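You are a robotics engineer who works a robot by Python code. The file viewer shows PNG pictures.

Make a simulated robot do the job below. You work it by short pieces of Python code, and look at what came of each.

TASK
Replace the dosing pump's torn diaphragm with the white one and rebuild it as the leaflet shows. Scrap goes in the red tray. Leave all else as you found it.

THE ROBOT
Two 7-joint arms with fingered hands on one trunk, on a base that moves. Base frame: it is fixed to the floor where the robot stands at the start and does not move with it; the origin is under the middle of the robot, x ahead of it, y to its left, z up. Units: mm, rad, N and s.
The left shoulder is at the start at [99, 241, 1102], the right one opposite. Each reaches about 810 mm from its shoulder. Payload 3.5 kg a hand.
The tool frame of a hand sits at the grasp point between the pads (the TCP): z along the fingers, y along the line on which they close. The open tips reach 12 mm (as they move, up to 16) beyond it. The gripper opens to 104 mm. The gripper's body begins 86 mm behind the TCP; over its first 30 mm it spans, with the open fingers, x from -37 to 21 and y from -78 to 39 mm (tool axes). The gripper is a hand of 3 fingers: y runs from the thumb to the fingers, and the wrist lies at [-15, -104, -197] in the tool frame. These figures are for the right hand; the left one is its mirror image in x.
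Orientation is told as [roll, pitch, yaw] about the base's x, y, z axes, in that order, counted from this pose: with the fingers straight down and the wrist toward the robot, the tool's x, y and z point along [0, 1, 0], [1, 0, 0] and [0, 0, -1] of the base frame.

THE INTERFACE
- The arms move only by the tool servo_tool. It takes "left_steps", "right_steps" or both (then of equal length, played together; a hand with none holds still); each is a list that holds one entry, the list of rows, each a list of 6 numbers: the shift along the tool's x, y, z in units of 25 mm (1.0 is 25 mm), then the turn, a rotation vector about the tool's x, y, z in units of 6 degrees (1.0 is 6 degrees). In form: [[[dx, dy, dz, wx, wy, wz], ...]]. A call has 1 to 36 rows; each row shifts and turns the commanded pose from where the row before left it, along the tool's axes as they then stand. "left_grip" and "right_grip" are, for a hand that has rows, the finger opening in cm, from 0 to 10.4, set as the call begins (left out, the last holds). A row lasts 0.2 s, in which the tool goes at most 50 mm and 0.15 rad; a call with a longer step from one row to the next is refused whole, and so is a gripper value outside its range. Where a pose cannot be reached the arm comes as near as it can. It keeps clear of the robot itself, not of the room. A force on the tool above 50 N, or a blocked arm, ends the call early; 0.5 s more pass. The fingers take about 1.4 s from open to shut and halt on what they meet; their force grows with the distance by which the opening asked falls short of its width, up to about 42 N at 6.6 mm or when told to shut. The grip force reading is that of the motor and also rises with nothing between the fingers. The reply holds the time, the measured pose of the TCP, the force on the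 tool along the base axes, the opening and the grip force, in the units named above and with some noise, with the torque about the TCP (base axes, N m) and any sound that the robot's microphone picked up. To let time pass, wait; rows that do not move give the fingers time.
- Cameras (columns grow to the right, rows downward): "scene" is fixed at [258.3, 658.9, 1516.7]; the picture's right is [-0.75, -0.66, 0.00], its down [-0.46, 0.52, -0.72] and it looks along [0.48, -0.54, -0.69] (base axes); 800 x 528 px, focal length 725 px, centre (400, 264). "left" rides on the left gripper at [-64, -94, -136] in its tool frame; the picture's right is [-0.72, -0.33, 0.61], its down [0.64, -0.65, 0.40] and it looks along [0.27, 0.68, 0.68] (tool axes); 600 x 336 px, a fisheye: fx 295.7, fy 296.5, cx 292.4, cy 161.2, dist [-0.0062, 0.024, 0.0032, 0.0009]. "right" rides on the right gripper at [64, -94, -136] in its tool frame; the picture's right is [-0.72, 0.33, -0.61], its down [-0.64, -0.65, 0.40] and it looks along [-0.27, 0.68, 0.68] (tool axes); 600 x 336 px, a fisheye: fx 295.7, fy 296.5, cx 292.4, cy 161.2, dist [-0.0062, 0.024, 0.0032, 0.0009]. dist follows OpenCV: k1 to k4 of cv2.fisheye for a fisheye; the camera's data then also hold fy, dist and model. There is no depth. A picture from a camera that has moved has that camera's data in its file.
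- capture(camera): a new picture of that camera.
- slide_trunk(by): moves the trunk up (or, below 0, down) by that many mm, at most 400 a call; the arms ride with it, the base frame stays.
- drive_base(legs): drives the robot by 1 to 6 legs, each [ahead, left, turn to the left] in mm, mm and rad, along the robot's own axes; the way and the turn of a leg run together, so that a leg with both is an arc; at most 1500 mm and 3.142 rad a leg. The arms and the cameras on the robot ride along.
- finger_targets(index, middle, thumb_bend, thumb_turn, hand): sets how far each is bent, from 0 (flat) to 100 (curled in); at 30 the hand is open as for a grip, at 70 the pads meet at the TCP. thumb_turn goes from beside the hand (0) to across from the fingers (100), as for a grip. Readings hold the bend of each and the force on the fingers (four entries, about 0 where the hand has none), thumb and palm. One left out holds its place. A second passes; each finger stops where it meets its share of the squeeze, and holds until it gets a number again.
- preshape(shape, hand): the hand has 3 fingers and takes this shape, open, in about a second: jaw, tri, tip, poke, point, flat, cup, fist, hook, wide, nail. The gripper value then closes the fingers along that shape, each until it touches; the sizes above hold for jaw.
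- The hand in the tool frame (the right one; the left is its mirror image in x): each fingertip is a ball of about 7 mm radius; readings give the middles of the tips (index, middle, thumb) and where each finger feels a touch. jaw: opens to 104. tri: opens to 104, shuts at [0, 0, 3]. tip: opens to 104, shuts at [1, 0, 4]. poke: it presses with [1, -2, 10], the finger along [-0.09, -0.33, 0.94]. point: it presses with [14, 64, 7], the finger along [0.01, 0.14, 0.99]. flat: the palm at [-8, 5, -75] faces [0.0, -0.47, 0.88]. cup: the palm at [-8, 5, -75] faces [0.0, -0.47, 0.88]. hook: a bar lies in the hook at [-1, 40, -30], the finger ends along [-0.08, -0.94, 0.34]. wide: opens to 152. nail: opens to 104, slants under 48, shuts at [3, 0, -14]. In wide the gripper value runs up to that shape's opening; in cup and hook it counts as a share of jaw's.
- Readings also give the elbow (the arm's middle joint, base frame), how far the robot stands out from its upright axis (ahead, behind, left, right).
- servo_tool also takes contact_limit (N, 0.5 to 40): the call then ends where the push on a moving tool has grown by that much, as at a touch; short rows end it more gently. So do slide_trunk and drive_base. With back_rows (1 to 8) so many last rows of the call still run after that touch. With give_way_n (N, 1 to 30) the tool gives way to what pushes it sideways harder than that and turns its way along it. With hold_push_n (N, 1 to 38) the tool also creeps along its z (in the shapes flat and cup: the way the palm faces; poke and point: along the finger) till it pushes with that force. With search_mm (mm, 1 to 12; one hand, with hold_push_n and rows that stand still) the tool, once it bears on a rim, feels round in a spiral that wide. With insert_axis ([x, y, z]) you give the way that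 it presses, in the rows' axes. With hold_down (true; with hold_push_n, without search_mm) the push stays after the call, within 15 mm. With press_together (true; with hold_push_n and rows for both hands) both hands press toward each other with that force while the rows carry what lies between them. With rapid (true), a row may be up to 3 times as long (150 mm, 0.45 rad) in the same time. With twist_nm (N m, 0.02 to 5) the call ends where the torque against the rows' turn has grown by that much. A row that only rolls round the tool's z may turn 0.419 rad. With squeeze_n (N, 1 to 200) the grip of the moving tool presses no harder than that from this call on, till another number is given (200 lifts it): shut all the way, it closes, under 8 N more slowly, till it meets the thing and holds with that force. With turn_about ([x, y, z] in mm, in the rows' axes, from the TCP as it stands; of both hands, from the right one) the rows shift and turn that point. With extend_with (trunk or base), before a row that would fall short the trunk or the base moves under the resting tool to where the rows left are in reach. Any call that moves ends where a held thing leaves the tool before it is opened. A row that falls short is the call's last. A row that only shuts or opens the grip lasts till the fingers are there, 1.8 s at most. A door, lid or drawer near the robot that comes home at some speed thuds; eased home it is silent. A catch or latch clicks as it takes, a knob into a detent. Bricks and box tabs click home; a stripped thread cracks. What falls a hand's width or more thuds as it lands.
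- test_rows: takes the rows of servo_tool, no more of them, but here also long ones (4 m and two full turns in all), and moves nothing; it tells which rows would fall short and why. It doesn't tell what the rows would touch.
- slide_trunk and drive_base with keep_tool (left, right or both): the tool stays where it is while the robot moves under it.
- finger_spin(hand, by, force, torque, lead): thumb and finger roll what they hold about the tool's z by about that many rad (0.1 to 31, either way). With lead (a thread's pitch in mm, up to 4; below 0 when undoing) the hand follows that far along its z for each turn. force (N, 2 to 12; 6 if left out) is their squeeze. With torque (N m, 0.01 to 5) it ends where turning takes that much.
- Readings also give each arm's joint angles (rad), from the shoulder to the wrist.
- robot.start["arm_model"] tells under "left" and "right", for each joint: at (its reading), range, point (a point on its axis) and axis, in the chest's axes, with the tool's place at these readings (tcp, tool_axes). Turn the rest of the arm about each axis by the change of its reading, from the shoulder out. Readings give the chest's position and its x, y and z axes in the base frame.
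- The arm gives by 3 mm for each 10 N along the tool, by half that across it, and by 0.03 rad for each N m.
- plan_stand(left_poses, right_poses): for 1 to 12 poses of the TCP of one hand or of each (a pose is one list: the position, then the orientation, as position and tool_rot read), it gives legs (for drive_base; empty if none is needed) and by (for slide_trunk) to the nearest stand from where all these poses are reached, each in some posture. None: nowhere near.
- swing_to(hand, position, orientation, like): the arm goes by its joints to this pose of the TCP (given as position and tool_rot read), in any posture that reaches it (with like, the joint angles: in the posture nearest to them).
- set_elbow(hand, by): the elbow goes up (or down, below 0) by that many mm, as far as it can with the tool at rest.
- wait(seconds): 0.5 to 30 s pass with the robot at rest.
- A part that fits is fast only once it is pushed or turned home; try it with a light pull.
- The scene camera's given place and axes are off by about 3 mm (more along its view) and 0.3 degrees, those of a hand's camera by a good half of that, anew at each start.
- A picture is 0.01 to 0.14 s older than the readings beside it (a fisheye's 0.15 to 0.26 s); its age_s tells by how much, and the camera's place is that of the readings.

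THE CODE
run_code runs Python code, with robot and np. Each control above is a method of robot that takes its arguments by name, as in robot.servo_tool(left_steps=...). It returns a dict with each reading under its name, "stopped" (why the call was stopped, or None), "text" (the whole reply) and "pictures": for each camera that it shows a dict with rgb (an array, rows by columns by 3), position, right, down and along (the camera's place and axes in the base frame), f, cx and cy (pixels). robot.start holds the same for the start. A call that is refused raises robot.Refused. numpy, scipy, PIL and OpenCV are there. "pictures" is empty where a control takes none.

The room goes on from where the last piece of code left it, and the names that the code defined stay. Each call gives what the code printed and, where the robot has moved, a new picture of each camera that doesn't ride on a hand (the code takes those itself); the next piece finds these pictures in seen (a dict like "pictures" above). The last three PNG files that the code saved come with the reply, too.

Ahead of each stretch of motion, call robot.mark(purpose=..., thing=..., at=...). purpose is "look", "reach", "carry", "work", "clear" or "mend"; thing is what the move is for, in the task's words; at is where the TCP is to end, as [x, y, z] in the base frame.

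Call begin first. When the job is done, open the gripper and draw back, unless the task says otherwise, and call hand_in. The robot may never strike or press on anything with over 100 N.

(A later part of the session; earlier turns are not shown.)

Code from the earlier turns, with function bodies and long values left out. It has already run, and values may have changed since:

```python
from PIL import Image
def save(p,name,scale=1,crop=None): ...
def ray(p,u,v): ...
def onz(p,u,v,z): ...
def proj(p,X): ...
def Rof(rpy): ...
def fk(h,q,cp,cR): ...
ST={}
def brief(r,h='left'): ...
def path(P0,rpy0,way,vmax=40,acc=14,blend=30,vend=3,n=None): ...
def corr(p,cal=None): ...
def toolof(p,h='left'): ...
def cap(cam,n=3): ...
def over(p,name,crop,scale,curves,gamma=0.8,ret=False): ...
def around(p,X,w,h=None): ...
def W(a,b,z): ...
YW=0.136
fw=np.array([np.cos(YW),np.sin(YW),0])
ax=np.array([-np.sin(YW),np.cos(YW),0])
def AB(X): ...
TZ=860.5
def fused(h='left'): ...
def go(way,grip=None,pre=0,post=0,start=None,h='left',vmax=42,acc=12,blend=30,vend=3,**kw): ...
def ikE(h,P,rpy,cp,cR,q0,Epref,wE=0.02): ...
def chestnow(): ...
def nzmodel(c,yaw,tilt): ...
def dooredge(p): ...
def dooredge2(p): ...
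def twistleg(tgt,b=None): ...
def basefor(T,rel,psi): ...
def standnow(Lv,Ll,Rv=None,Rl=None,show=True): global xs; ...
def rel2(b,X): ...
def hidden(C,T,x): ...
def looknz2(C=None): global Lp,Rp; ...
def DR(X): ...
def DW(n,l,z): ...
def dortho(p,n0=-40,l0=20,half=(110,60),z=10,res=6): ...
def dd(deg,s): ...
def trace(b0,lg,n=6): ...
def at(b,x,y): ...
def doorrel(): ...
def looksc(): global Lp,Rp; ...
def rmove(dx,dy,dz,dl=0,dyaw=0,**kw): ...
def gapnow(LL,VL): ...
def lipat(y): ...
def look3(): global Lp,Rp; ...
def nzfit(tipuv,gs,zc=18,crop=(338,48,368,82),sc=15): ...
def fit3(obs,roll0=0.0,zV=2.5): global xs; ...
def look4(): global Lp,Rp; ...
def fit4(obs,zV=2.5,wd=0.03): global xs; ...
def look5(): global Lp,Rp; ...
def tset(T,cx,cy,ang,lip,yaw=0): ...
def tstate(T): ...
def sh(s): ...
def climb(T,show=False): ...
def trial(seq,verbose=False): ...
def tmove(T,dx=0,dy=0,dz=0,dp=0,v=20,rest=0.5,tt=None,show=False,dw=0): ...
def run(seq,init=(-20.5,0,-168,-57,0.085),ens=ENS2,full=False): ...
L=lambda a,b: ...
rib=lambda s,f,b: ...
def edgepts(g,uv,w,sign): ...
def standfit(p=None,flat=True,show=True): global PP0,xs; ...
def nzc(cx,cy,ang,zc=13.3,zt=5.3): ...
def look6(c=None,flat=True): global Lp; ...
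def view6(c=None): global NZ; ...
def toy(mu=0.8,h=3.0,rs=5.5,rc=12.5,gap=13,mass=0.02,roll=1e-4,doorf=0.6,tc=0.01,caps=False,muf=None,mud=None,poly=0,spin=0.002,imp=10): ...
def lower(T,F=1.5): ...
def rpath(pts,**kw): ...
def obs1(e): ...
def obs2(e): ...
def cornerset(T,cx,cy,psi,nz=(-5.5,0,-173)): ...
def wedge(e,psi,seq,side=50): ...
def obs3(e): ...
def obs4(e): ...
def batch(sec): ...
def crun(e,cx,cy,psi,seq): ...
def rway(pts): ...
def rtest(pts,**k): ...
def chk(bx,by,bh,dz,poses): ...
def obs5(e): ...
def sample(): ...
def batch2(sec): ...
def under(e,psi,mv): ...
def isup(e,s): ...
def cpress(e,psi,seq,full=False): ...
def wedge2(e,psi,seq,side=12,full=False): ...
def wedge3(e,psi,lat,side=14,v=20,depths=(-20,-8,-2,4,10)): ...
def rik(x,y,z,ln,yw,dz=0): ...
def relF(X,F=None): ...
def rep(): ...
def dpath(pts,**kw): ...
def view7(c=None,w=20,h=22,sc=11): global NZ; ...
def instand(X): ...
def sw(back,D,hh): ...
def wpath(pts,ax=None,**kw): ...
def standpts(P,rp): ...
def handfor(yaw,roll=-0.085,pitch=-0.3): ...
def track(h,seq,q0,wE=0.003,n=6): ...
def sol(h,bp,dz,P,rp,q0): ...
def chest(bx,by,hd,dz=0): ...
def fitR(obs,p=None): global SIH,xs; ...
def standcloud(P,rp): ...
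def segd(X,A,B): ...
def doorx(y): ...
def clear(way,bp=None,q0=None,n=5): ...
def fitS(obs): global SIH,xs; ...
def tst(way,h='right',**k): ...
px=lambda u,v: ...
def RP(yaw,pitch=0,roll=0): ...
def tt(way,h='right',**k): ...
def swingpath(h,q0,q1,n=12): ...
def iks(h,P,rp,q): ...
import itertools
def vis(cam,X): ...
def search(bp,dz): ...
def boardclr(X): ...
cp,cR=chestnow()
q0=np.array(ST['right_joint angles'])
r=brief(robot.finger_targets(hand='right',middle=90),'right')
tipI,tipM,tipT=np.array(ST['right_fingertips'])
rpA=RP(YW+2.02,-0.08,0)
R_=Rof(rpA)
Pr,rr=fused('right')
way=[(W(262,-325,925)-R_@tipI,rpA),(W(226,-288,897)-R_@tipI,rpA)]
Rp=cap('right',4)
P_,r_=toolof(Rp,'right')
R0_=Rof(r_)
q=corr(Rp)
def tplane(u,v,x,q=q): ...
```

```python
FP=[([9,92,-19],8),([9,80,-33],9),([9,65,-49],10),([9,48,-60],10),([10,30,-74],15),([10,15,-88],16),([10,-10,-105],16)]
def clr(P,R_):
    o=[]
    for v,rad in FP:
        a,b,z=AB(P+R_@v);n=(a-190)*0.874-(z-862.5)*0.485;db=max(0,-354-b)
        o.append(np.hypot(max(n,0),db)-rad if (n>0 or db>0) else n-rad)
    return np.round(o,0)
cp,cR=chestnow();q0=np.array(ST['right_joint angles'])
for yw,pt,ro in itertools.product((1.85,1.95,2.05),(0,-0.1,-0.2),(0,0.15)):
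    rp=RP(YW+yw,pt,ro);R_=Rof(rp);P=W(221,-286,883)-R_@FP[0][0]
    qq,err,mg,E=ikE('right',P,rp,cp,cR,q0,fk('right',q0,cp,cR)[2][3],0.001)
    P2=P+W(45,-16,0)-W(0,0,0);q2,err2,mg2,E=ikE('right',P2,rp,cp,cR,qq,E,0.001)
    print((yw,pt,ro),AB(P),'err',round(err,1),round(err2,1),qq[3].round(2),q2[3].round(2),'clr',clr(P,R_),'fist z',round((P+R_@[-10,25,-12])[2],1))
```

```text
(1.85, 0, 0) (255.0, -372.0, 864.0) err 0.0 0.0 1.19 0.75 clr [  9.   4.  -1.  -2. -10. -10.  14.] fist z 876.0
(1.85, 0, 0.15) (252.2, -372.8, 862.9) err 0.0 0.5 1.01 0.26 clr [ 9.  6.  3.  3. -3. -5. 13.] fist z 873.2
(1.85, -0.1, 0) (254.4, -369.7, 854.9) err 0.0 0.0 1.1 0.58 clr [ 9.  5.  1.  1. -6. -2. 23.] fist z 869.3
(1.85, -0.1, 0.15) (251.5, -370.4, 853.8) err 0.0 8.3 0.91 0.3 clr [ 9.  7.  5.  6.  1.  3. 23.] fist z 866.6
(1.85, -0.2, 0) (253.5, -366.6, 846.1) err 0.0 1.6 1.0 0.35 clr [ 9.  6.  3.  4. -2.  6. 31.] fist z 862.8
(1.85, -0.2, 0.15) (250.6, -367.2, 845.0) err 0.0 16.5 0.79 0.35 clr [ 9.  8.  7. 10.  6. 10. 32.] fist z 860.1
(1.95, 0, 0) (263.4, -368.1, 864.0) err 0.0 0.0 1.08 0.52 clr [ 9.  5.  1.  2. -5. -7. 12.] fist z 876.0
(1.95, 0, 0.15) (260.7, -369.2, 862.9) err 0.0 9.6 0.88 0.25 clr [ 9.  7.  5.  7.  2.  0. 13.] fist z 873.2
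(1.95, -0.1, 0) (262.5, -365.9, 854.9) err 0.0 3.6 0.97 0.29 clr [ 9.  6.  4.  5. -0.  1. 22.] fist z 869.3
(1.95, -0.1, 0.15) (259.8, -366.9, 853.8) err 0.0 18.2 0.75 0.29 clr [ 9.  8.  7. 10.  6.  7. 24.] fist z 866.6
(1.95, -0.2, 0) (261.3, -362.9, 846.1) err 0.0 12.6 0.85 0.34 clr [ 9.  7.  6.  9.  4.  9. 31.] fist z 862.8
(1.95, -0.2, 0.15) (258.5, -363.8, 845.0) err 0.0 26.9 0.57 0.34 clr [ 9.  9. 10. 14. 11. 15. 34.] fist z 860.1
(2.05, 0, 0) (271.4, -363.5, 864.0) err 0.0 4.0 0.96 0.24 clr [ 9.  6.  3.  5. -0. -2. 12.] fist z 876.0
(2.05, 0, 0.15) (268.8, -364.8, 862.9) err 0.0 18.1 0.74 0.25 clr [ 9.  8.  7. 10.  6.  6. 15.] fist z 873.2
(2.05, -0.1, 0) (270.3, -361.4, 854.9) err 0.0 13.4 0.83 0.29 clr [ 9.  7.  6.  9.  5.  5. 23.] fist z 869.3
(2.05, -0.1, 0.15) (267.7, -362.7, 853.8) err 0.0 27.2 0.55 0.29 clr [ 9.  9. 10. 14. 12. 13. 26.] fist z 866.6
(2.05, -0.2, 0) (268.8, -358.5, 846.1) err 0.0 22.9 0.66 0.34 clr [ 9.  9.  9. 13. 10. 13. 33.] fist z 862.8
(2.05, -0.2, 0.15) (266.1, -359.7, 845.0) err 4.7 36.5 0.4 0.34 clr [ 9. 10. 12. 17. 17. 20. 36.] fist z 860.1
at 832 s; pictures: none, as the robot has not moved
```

```python
r=brief(robot.finger_targets(hand='right',index=5,middle=100,thumb_turn=54),'right');print(r['right_bend'])
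tipI,tipM,tipT=np.array(ST['right_fingertips'])
rpA=RP(YW+1.93,-0.1,0.12);R_=Rof(rpA)
Pr,rr=fused('right')
rpB=RP(YW+1.8,-0.15,0)
way=[(W(256,-322,912)-Rof(rpB)@tipI,rpB),(W(234,-292,893)-R_@tipI,rpA)]
rows=tt(way,vmax=16,acc=5,vend=2)
for P,Rm in path(Pr,rr,way,vmax=16,acc=5,vend=2,blend=40)[::2]: print(AB(P+Rm@tipI),clr(P,Rm),'thumb',AB(P+Rm@tipT),'fist',round((P+Rm@[-10,25,-12])[2]))
```

```text
t 833.0 stop: None | P [1042.9, -7.0, 915.4] rot [-0.298, -0.346, 1.787] F [0.0, -0.9, 0.2] T [0.01, 0.01, -0.01] gap 159.6 gf 0.0 
    tips [[9.3, 90.7, -17.8], [-9.6, -19.4, -38.9], [67.3, -73.9, -28.1]] ff [0.0, 0.0, 0.0, 0.0, 0.0, 0.1]
    > left_mean force: [0.01, 0.17, 0.02]
    > right_mean force: [0.15, 0.06, -0.24]
    > stops so far: 1
[4.0, 91.0, 1.0, 51.0]
16 every row is in reach
(305.1, -360.7, 959.0) [ 45.  42.  47.  61.  73.  88. 116.] thumb (257.6, -516.8, 896.3) fist 937
(300.5, -356.7, 954.4) [ 43.  39.  43.  56.  69.  84. 112.] thumb (255.1, -515.2, 896.4) fist 933
(290.3, -348.1, 944.3) [ 39.  33.  35.  47.  59.  74. 101.] thumb (249.9, -511.4, 896.8) fist 924
(279.3, -339.3, 933.6) [35. 29. 27. 38. 48. 63. 90.] thumb (245.0, -506.8, 897.2) fist 915
(268.1, -330.6, 923.0) [30. 25. 21. 29. 38. 52. 77.] thumb (240.7, -501.4, 897.5) fist 906
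(257.4, -320.1, 912.6) [26. 22. 18. 20. 26. 38. 63.] thumb (237.8, -493.2, 897.6) fist 897
(245.9, -307.8, 903.1) [21. 18. 15. 15. 15. 25. 48.] thumb (237.9, -482.3, 895.9) fist 888
(237.6, -296.8, 896.1) [17. 15. 13. 15. 10. 15. 35.] thumb (238.9, -471.7, 894.4) fist 881
(234.0, -292.0, 893.0) [15. 13. 12. 14. 10. 12. 30.] thumb (239.4, -466.7, 893.7) fist 878
at 833 s; pictures: scene
```

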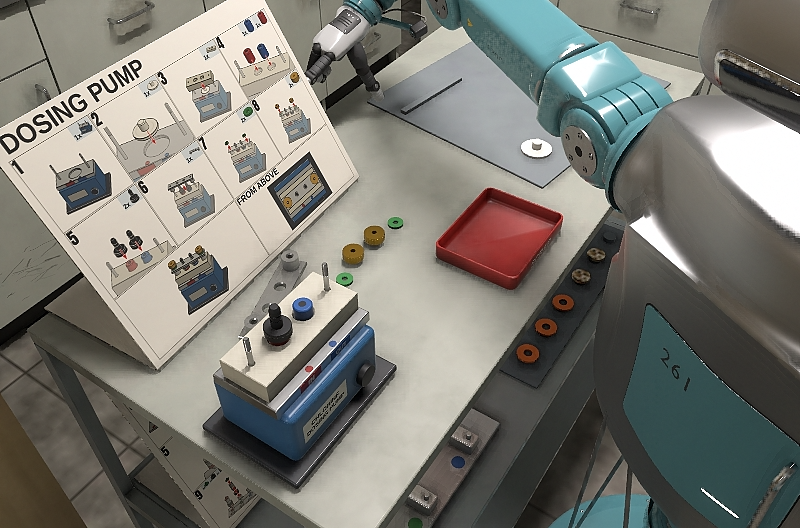

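```python
robot.mark(purpose='mend',thing='fallen nozzle',at=way[-1][0].tolist())
r=go(way,h='right',start=(Pr,rr),vmax=16,acc=5,vend=2,blend=40,post=2)
def rlook(X,w=45,name='a.png',cv=(),gamma=0.6):
    global Rp,tipI,tipM,tipT
    Rp=cap('right',5);P,rp=fused('right');tipI,tipM,tipT=np.array(ST['right_fingertips']);Rm=Rof(rp);print('index',AB(P+Rm@tipI),'mid',AB(P+Rm@tipM),'thumb',AB(P+Rm@tipT))
    cr=around(Rp,X,w);print(cr,450/w);over(Rp,name,cr,450/w,[(P+Rm@tipI)[None]]+list(cv),gamma=gamma)
    Image.fromarray((255*(Rp['rgb']/255.)**0.7).astype(np.uint8)).resize((1200,672),Image.LANCZOS).save('r.png')
rlook(W(222,-288,875),cv=[W(227.5,-288.1,868.5)[None],W(208.3,-281.4,873)[None]])
```

```text
t 836.8 stop: None | P [979.3, 50.8, 864.9] rot [0.121, -0.101, 2.079] F [0.0, -0.7, 0.2] T [0.0, -0.04, 0.02] gap 159.9 gf 0.2 
    tips [[10.8, 91.3, -18.8], [-9.7, -7.0, -57.3], [67.3, -73.9, -28.1]] ff [0.1, 0.0, 0.0, 0.1, 0.0, 0.0]
    > left_mean force: [0.11, 0.37, -0.28]
    > right_mean force: [0.06, 0.05, 0.07]
    > right joints allow a turn about the tool's z of: [2.269, -0.175]
    > stops so far: 1
    rows 16 camP [979.3  51.1 865. ] [0.1219, -0.0993, 2.0788] q [-0.569, 1.897, -0.831, 0.67, -2.566, -1.714, -2.295] elbow [812.5, 8.4, 1142.0]
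index (231.7, -293.6, 894.0) mid (291.1, -379.4, 919.7) thumb (239.4, -468.2, 893.5)
(262, 66, 352, 156) 10.0
at 837 s; pictures: scene, a.png, r.png
```

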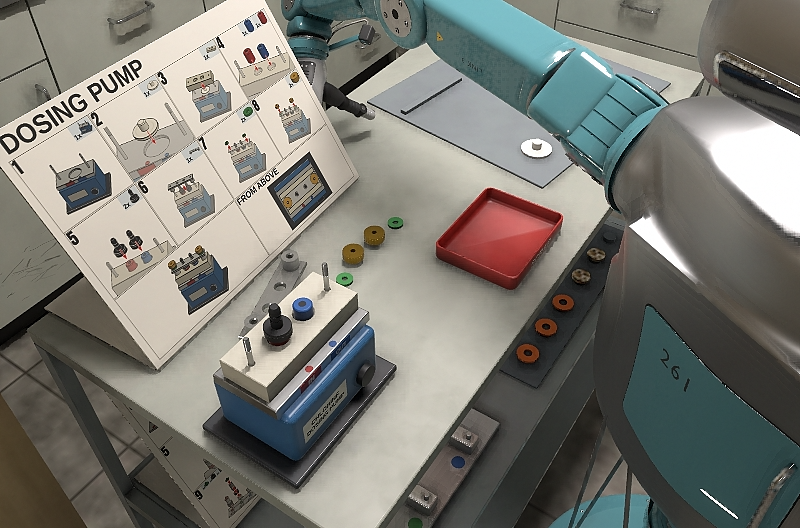

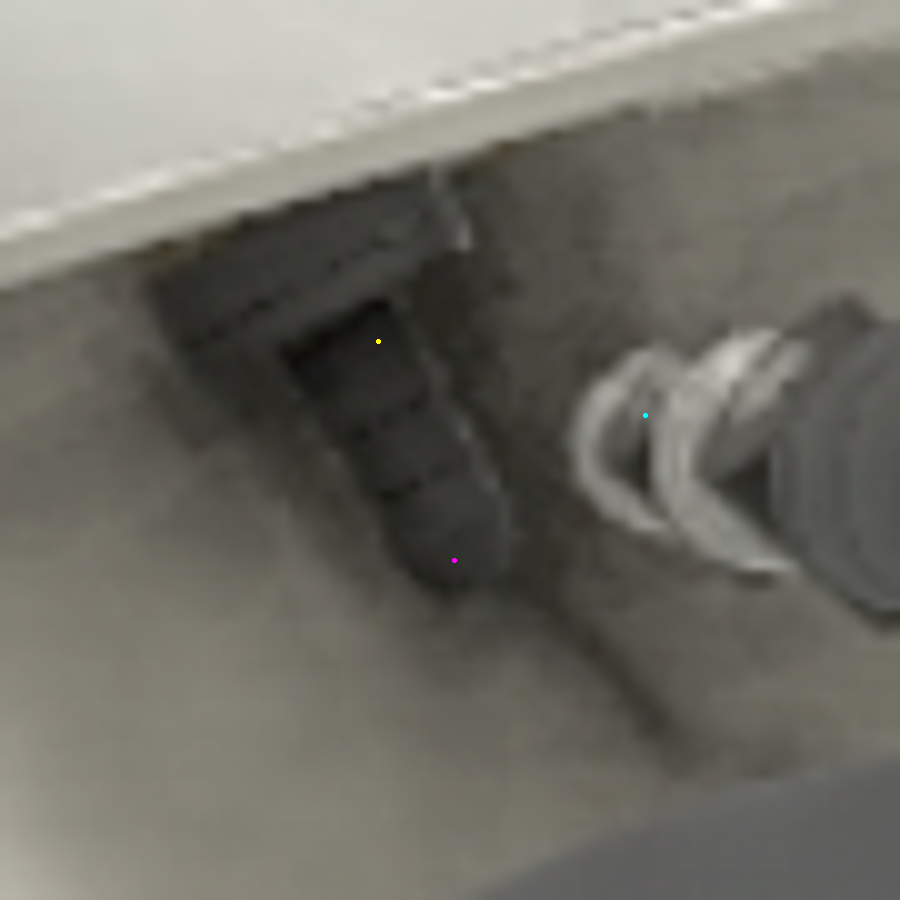

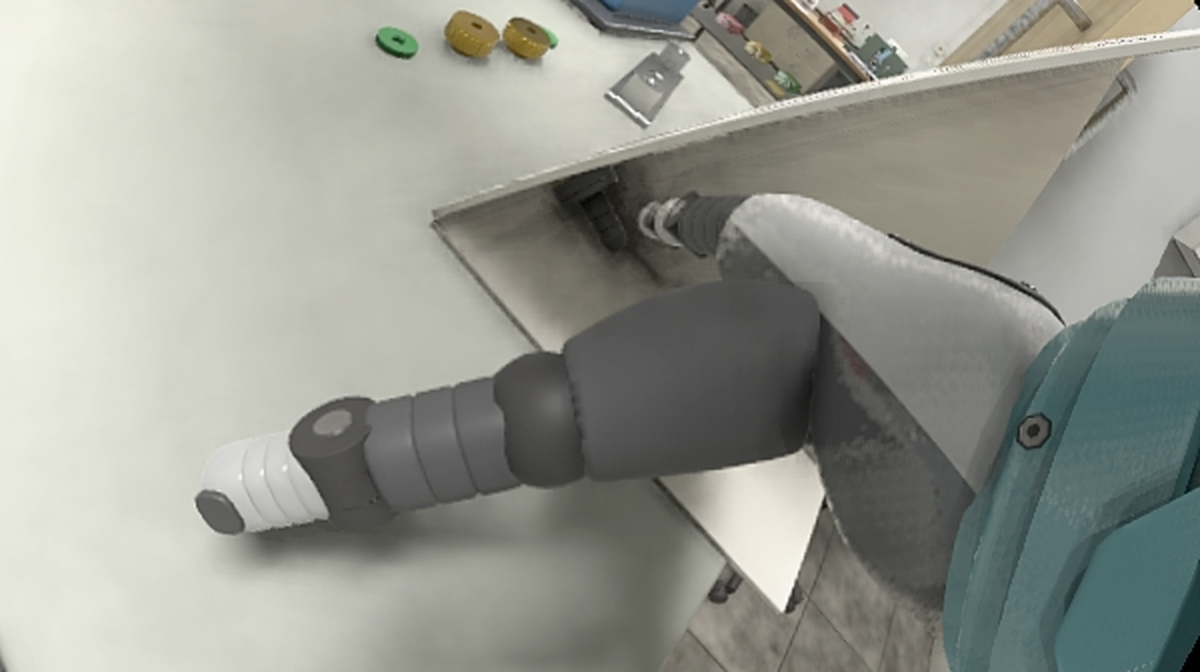

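```python
q=corr(Rp)
for n,uv,z in [('tip',(262+45,66+55),868.8),('root',(262+33,66+32),874)]: print(n,AB(onz(q,uv[0]-.5,uv[1]-.5,z)))
Pr,rr=fused('right');R_=Rof(rpA)
way=[(W(220,-287.5,889)-R_@tipI,rpA),(W(218.5,-286.5,882.5)-R_@tipI,rpA)]
r=go(way,h='right',start=(Pr,rr),vmax=4,acc=3,vend=1,blend=4,post=2,contact_limit=2.5)
rlook(W(222,-288,875))
```

```text
tip (226.6, -288.0, 868.8)
root (205.3, -286.6, 874.0)
t 839.2 stop: None | P [966.1, 56.2, 853.5] rot [0.118, -0.103, 2.079] F [0.9, -0.6, 0.8] T [-0.02, -0.04, -0.05] gap 162.0 gf 0.2 
    tips [[11.1, 94.4, -21.6], [-9.7, -7.0, -57.3], [67.3, -73.9, -28.1]] ff [0.0, 0.0, 0.0, 0.0, 0.1, 0.0]
    > left_mean force: [0.11, -0.34, 0.17]
    > right_mean force: [0.28, -0.1, 0.42]
    > right joints allow a turn about the tool's z of: [4.887, -0.524]
    > stops so far: 1
    rows 7 camP [965.5  57.3 852.7] [0.1195, -0.101, 2.0792] q [-0.501, 1.95, -0.915, 0.84, -2.545, -1.621, -2.36] elbow [809.9, 11.1, 1161.1]
index (218.1, -283.4, 885.4) mid (278.5, -371.9, 907.9) thumb (226.8, -460.7, 881.3)
(276, 71, 366, 161) 10.0
at 839 s; pictures: scene, a.png, r.png
```

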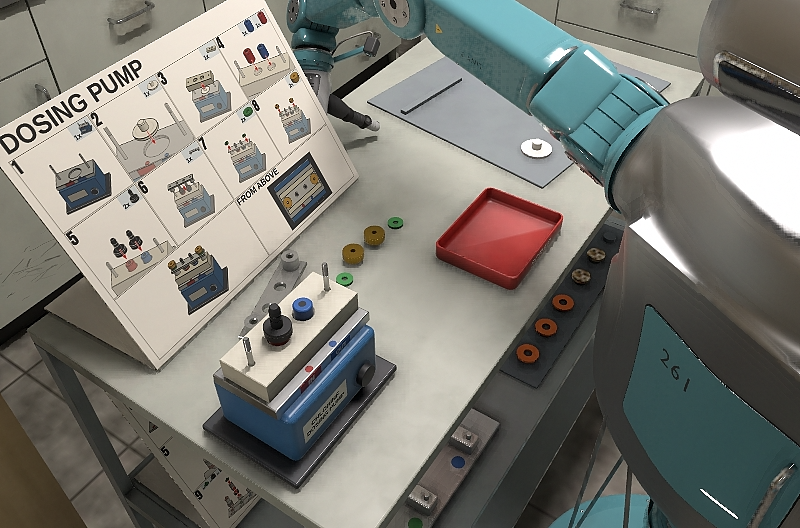

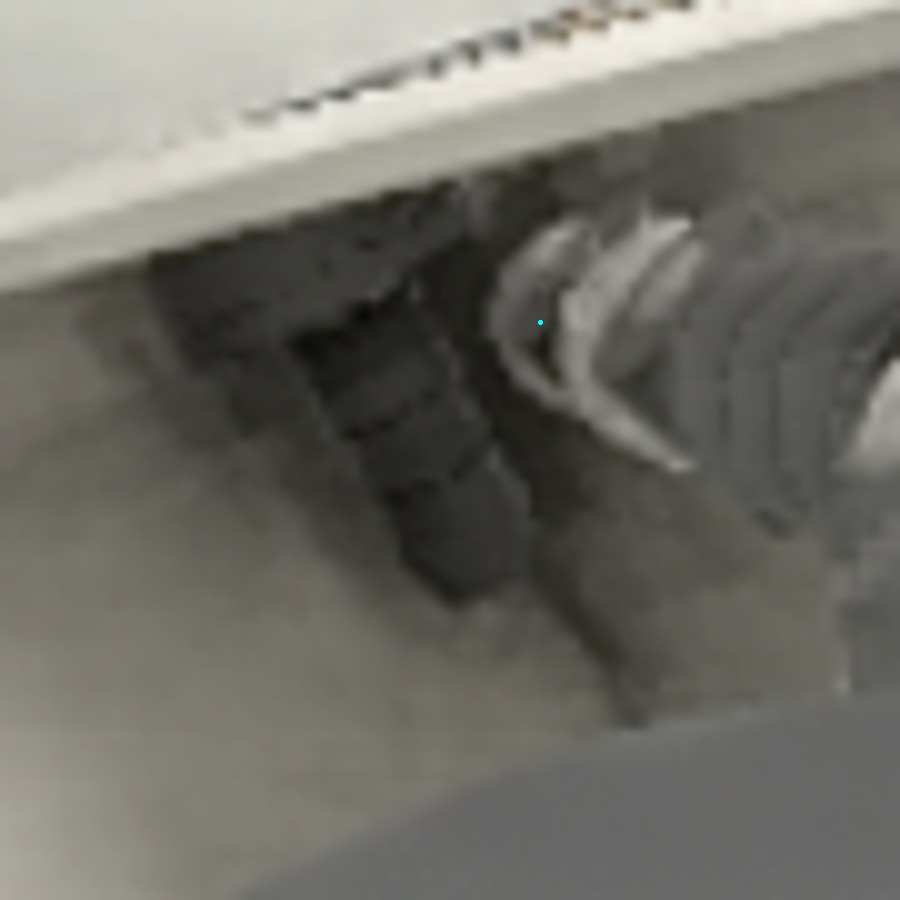

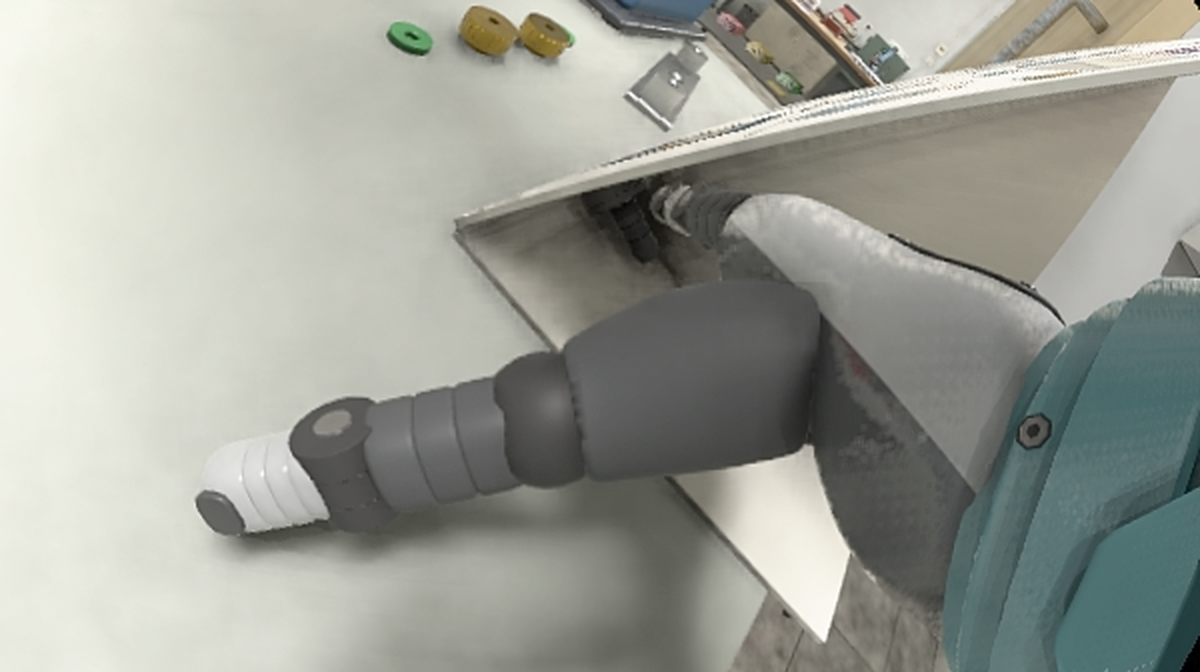

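```python
print(ST['right_bend'],ST['right_finger_force'])
def rgo(da,db,dz,rp=None,**k):
    Pr,rr=fused('right');tI=np.array(ST['right_fingertips'][0]);rp_=rr if rp is None else rp
    P=Pr+Rof(rr)@tI+da*fw+db*ax+[0,0,dz]-Rof(rp_)@tI
    return go([(P,rp_)],h='right',start=(Pr,rr),**dict(dict(vmax=3,acc=3,vend=1,post=2),**k))
r=rgo(0,-3,-4,contact_limit=2.5);print(r['right_bend'])
rlook(W(222,-288,875))
```

```text
[3.0, 100.0, 1.0, 51.0] 0.2
t 841.1 stop: stopped in row 5 (right hand): the force on the tool changed by as much as was asked; the commanded pose now lies on the row's line, as far along as the tool got | P [964.6, 56.0, 851.2] rot [0.117, -0.109, 2.078] F [-0.6, 0.2, 1.1] T [0.09, 0.04, -0.04] gap 161.6 gf 0.7 
    tips [[11.3, 92.8, -20.6], [-9.7, -7.0, -57.3], [67.3, -73.9, -28.1]] ff [0.9, 0.0, 0.0, 0.0, 0.1, 0.1]
    > left_mean force: [0.02, 0.33, -0.13]
    > right_mean force: [-0.12, 0.61, 1.05]
    > right_touch: [[11.8, 93.9, -14.9], -, -]
    > right joints allow a turn about the tool's z of: [4.887, -0.349]
    > stops so far: 1
    > stopped in row 5 (right hand): the force on the tool changed by as much as was asked; the commanded pose now lies on the row's line, as far along as the tool got
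    rows 3 camP [964.6  54.8 850.4] [0.1198, -0.1057, 2.0773] q [-0.501, 1.941, -0.915, 0.833, -2.546, -1.627, -2.363] elbow [810.5, 9.1, 1157.5]
[2.0, 100.0, 1.0, 51.0]
index (217.2, -286.1, 882.4) mid (277.2, -373.3, 905.5) thumb (225.3, -461.9, 878.5)
(280, 70, 370, 160) 10.0
at 841 s; pictures: scene, a.png, r.png
```

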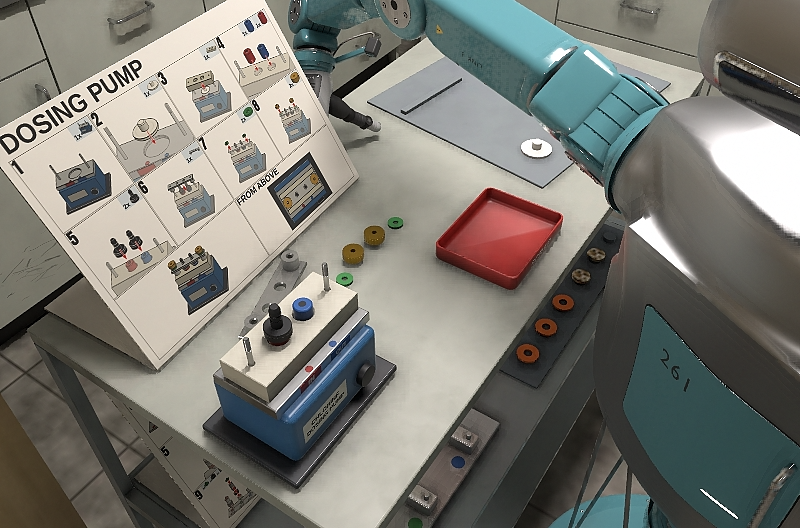

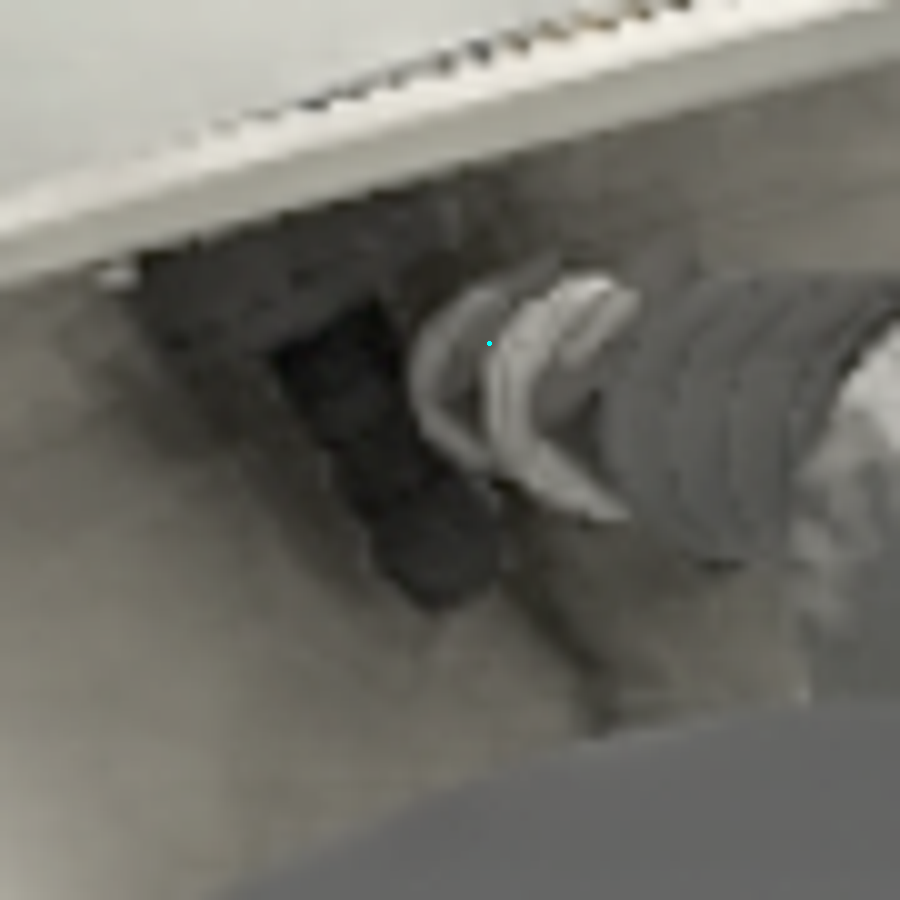

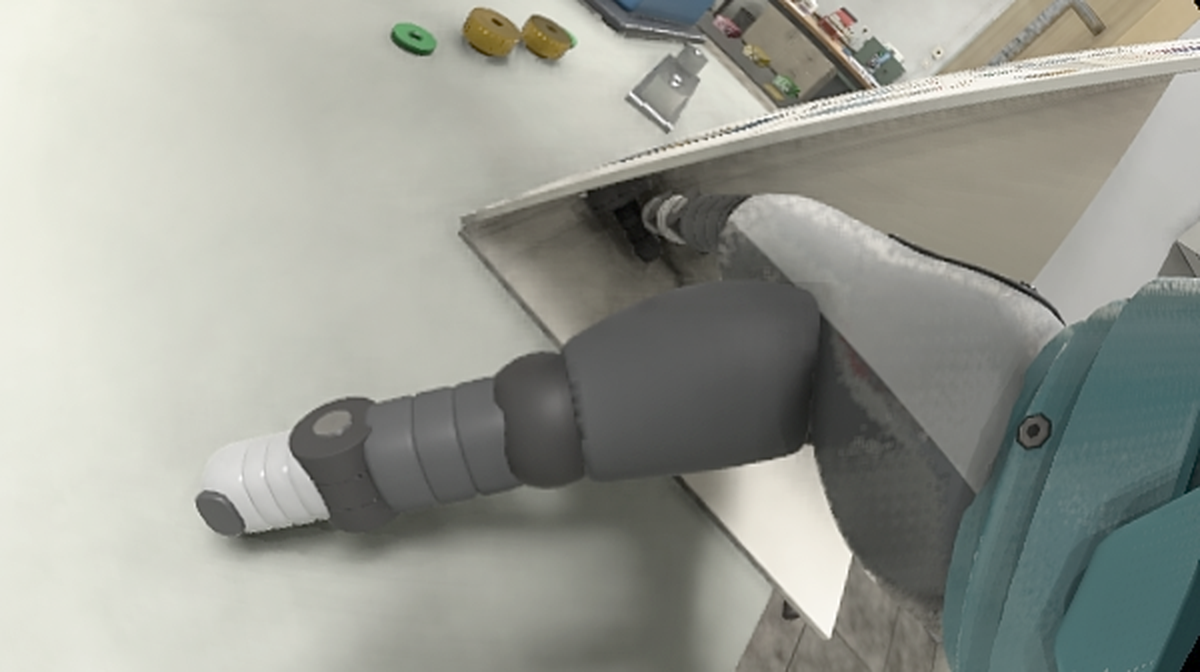

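```python
Pr,rr=fused('right');tI=np.array(ST['right_fingertips'][0]);X0=Pr+Rof(rr)@tI
rpC=RP(YW+1.82,-0.1,0.05)
way=[(Pr+[0,0,-1.2],rr),(X0+32*fw-7*ax+[0,0,-1.5]-Rof(rpC)@tI,rpC)]
r=go(way,h='right',start=(Pr,rr),vmax=5,acc=2,vend=1,blend=1,post=2);print(r['right_bend'])
rlook(W(245,-295,875))
```

```text
t 844.0 stop: None | P [991.4, 46.9, 851.0] rot [0.054, -0.099, 1.964] F [-0.2, 0.1, -0.7] T [-0.03, 0.02, -0.03] gap 159.1 gf 0.0 
    tips [[10.8, 91.0, -17.4], [-9.7, -7.0, -57.3], [67.1, -74.5, -27.4]] ff [0.1, 0.0, 0.0, 0.0, 0.0, 0.1]
    > left_mean force: [0.16, -0.28, 0.07]
    > right_mean force: [0.55, 0.3, -0.1]
    > right joints allow a turn about the tool's z of: [4.538, -0.175]
    > stops so far: 1
    rows 12 camP [991.2  47.  849.5] [0.0558, -0.0994, 1.9652] q [-0.463, 1.894, -0.955, 0.764, -2.478, -1.583, -2.32] elbow [811.2, -4.3, 1146.7]
[5.0, 100.0, 1.0, 51.0]
index (251.0, -295.7, 877.1) mid (298.0, -388.3, 905.9) thumb (238.1, -470.3, 873.7)
(273, 58, 363, 148) 10.0
at 844 s; pictures: scene, a.png, r.png
```

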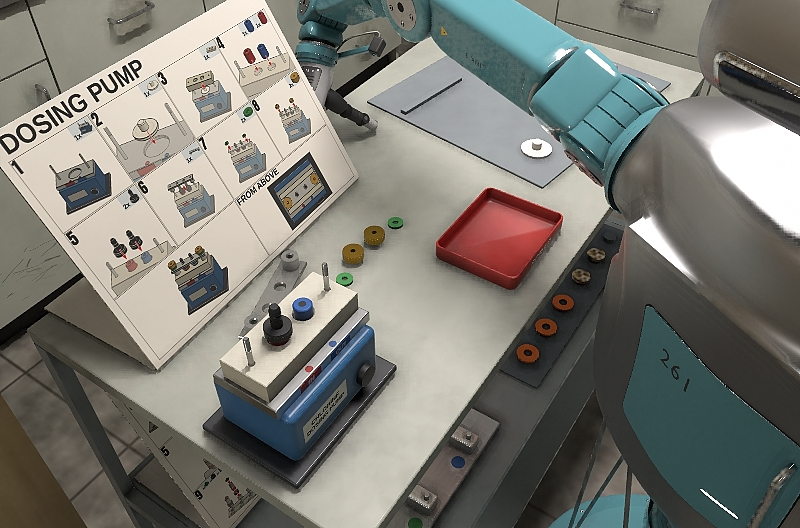

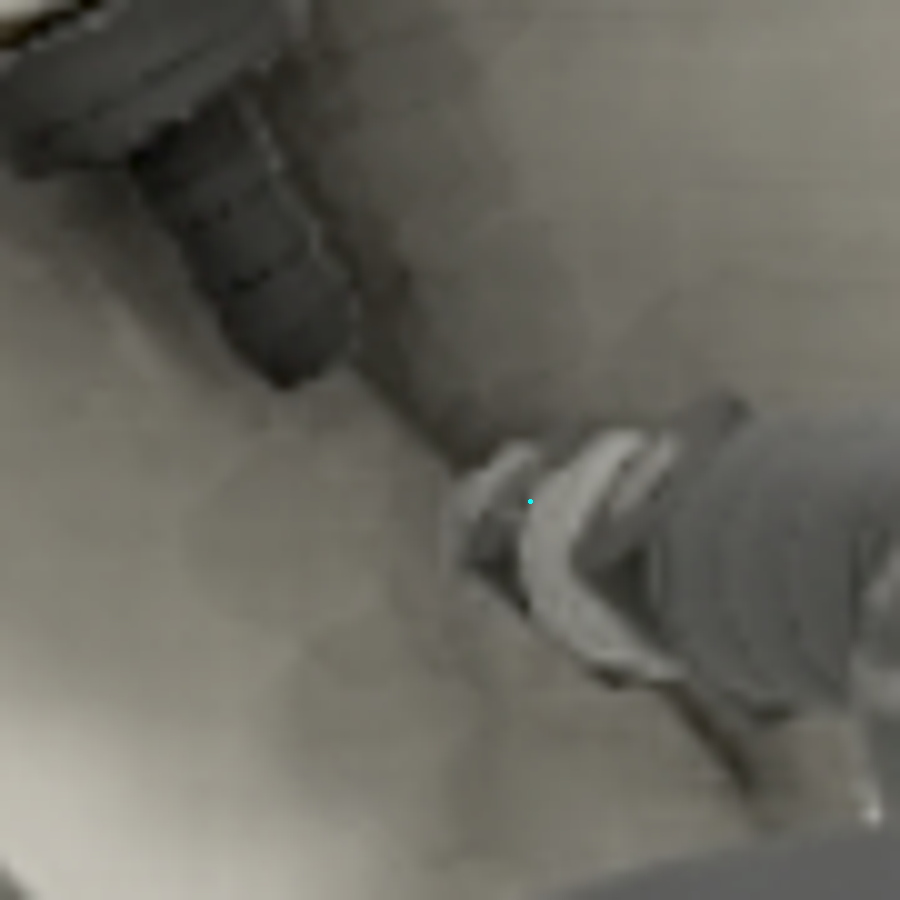

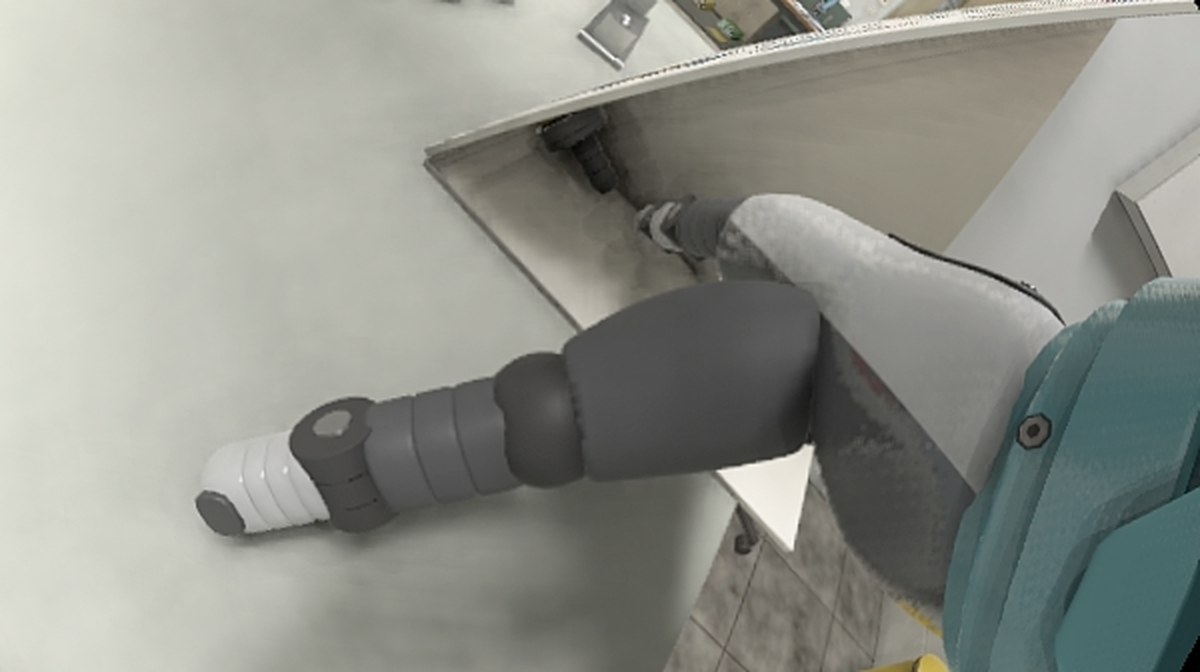

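```python
q=corr(Rp)
cr=around(Rp,W(215,-288,872),35);print(cr);over(Rp,'a.png',cr,12,[np.array([W(a,-269-0.03*(238-a),862.5) for a in range(190,260,2)]),np.array([W(188,b,862.5) for b in range(-354,-270,2)])],gamma=0.55)
for n,uv,z in [('tip',(273+29,58+33),868.8),('root',(273+18,58+12.5),874),('VR',(427/2,165/2),TZ)]: print(n,AB(onz(q,uv[0]-.5,uv[1]-.5,z)))
```

```text
(259, 40, 329, 110)
tip (227.7, -290.9, 868.8)
root (209.7, -290.8, 874.0)
VR (190.0, -356.8, 860.5)
at 844 s; pictures: a.png
```

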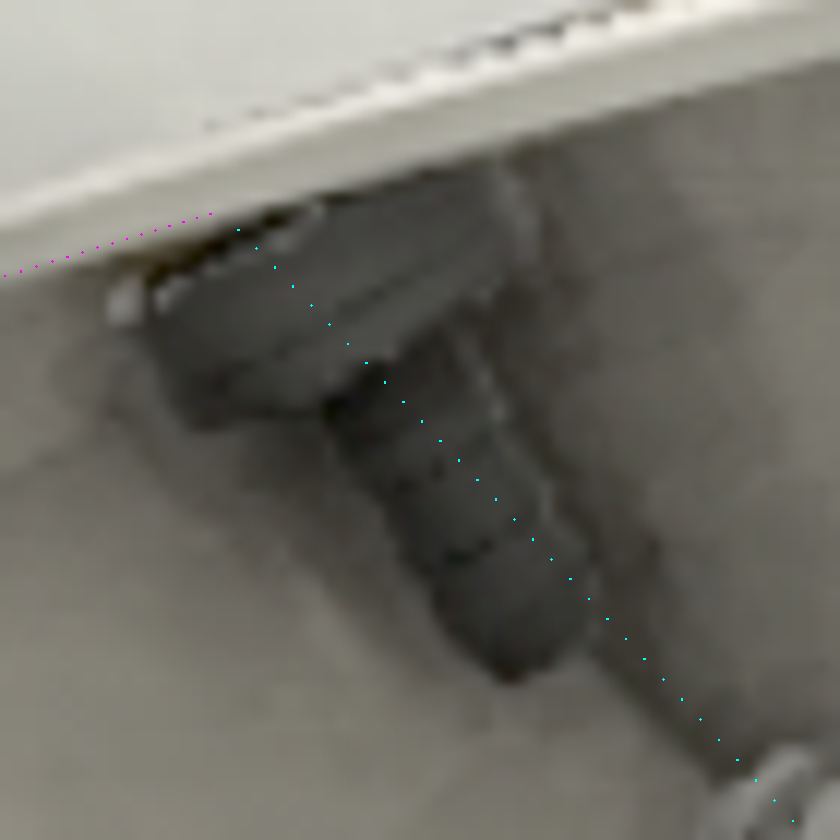

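```python
S=cap('scene');print('rod',AB(onz(corr(S),403,112,TZ+5)),AB(onz(corr(S),461,80,TZ+5)))
Pr,rr=fused('right');tI=np.array([10.8,91.3,-18.3]);rpA=RP(YW+1.95,-0.07,0.13);R_=Rof(rpA)
way=[(W(238,-286,887)-R_@tI,rpA),(W(220.5,-280,886)-R_@tI,rpA),(W(220,-280,875.5)-R_@tI,rpA)]
print(clr(way[1][0],R_));tt(way,vmax=7,acc=3,vend=1,blend=5)
r=go(way,h='right',start=(Pr,rr),vmax=7,acc=3,vend=1,blend=5,post=2);print(r['right_bend'])
rlook(W(222,-288,875))
```

```text
rod (224.4, -540.2, 865.5) (195.4, -682.5, 865.5)
[ 8.  7.  5.  8.  3.  3. 14.]
14 every row is in reach
t 847.3 stop: None | P [966.6, 63.6, 852.1] rot [0.131, -0.079, 2.095] F [0.9, -1.3, 3.3] T [0.3, 0.26, 0.0] gap 160.3 gf 1.9 
    tips [[11.2, 91.3, -18.7], [-9.7, -7.0, -57.3], [67.1, -74.5, -27.4]] ff [5.3, 0.0, 0.0, 0.0, 0.0, 0.0]
    > left_mean force: [0.06, -0.11, -0.02]
    > right_mean force: [1.06, -0.99, 3.98]
    > right_touch: [[9.9, 93.0, -15.8], -, -]
    > right joints allow a turn about the tool's z of: [4.887, -0.524]
    > stops so far: 1
    rows 14 camP [964.2  62.9 851. ] [0.1324, -0.0814, 2.0974] q [-0.555, 1.979, -0.89, 0.841, -2.531, -1.623, -2.358] elbow [810.4, 24.3, 1157.7]
[3.0, 100.0, 1.0, 51.0]
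index (217.9, -279.7, 878.8) mid (279.4, -363.7, 906.3) thumb (229.5, -454.4, 881.4)
(277, 72, 367, 162) 10.0
at 847 s; pictures: scene, a.png, r.png
```

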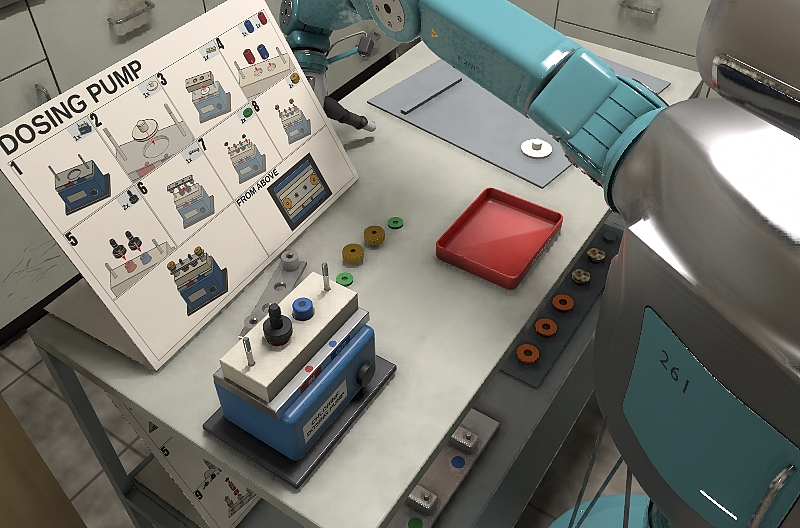

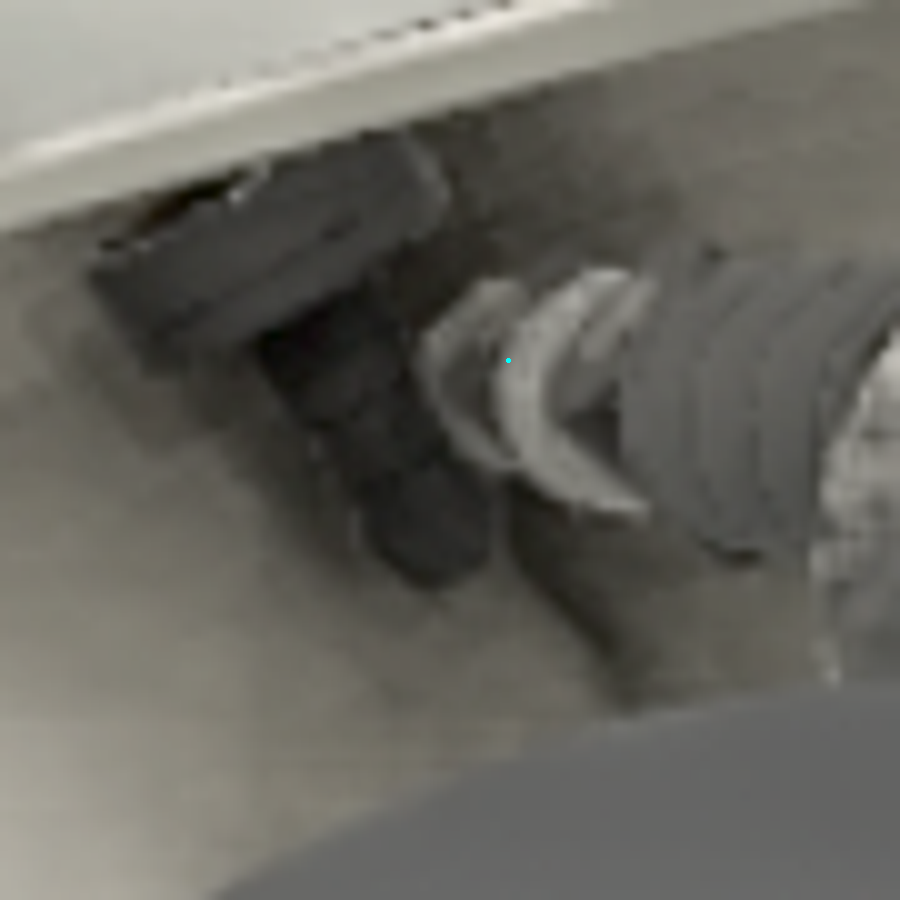

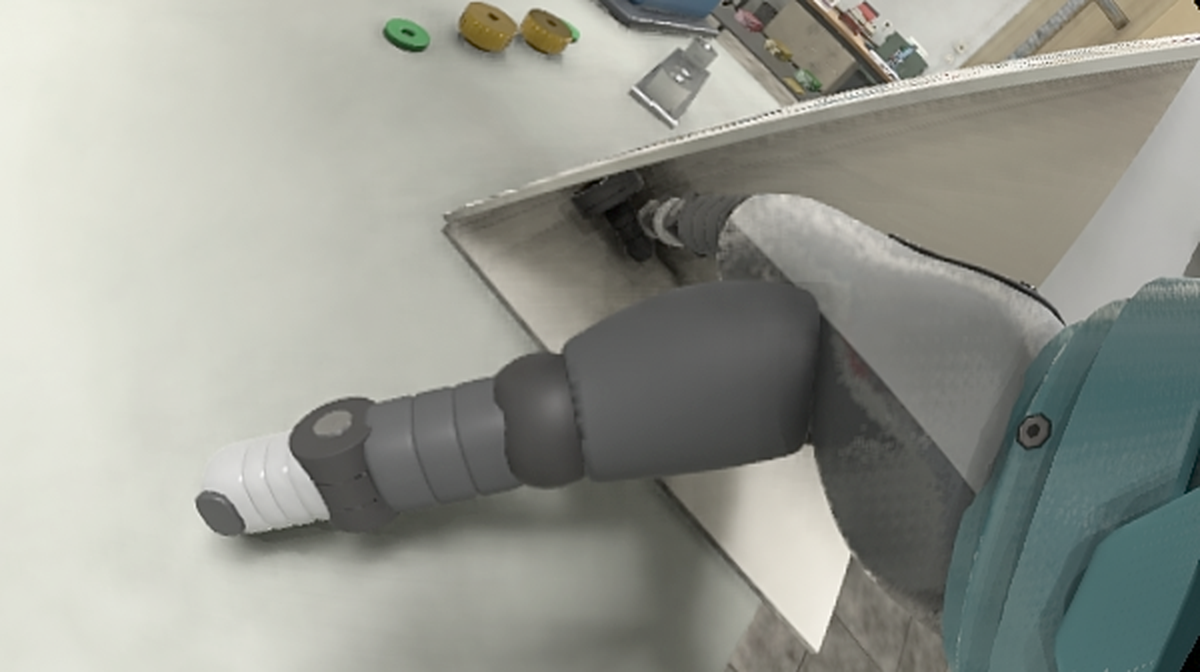

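```python
r=rgo(3,-24,-2.5,vmax=4);print(r['right_bend'])
rlook(W(222,-305,875))
```

```text
t 849.2 stop: None | P [972.4, 41.4, 849.8] rot [0.131, -0.077, 2.09] F [1.3, -0.5, 2.3] T [0.22, 0.18, -0.1] gap 161.9 gf 1.4 
    tips [[10.2, 91.8, -19.3], [-9.7, -7.0, -57.3], [67.1, -74.5, -27.4]] ff [2.6, 0.0, 0.0, 0.1, 0.0, 0.0]
    > left_mean force: [0.19, 0.03, 0.11]
    > right_mean force: [1.57, 0.43, 2.47]
    > right_touch: [[11.5, 95.0, -14.5], -, -]
    > right joints allow a turn about the tool's z of: [4.712, -0.175]
    > stops so far: 1
    rows 7 camP [973.   40.4 848.1] [0.1319, -0.0777, 2.0927] q [-0.585, 1.906, -0.871, 0.723, -2.552, -1.684, -2.351] elbow [813.0, 7.7, 1139.5]
[3.0, 100.0, 1.0, 51.0]
index (223.1, -301.8, 876.4) mid (283.3, -386.8, 903.8) thumb (233.0, -477.4, 879.0)
(279, 61, 369, 151) 10.0
at 849 s; pictures: scene, a.png, r.png
```

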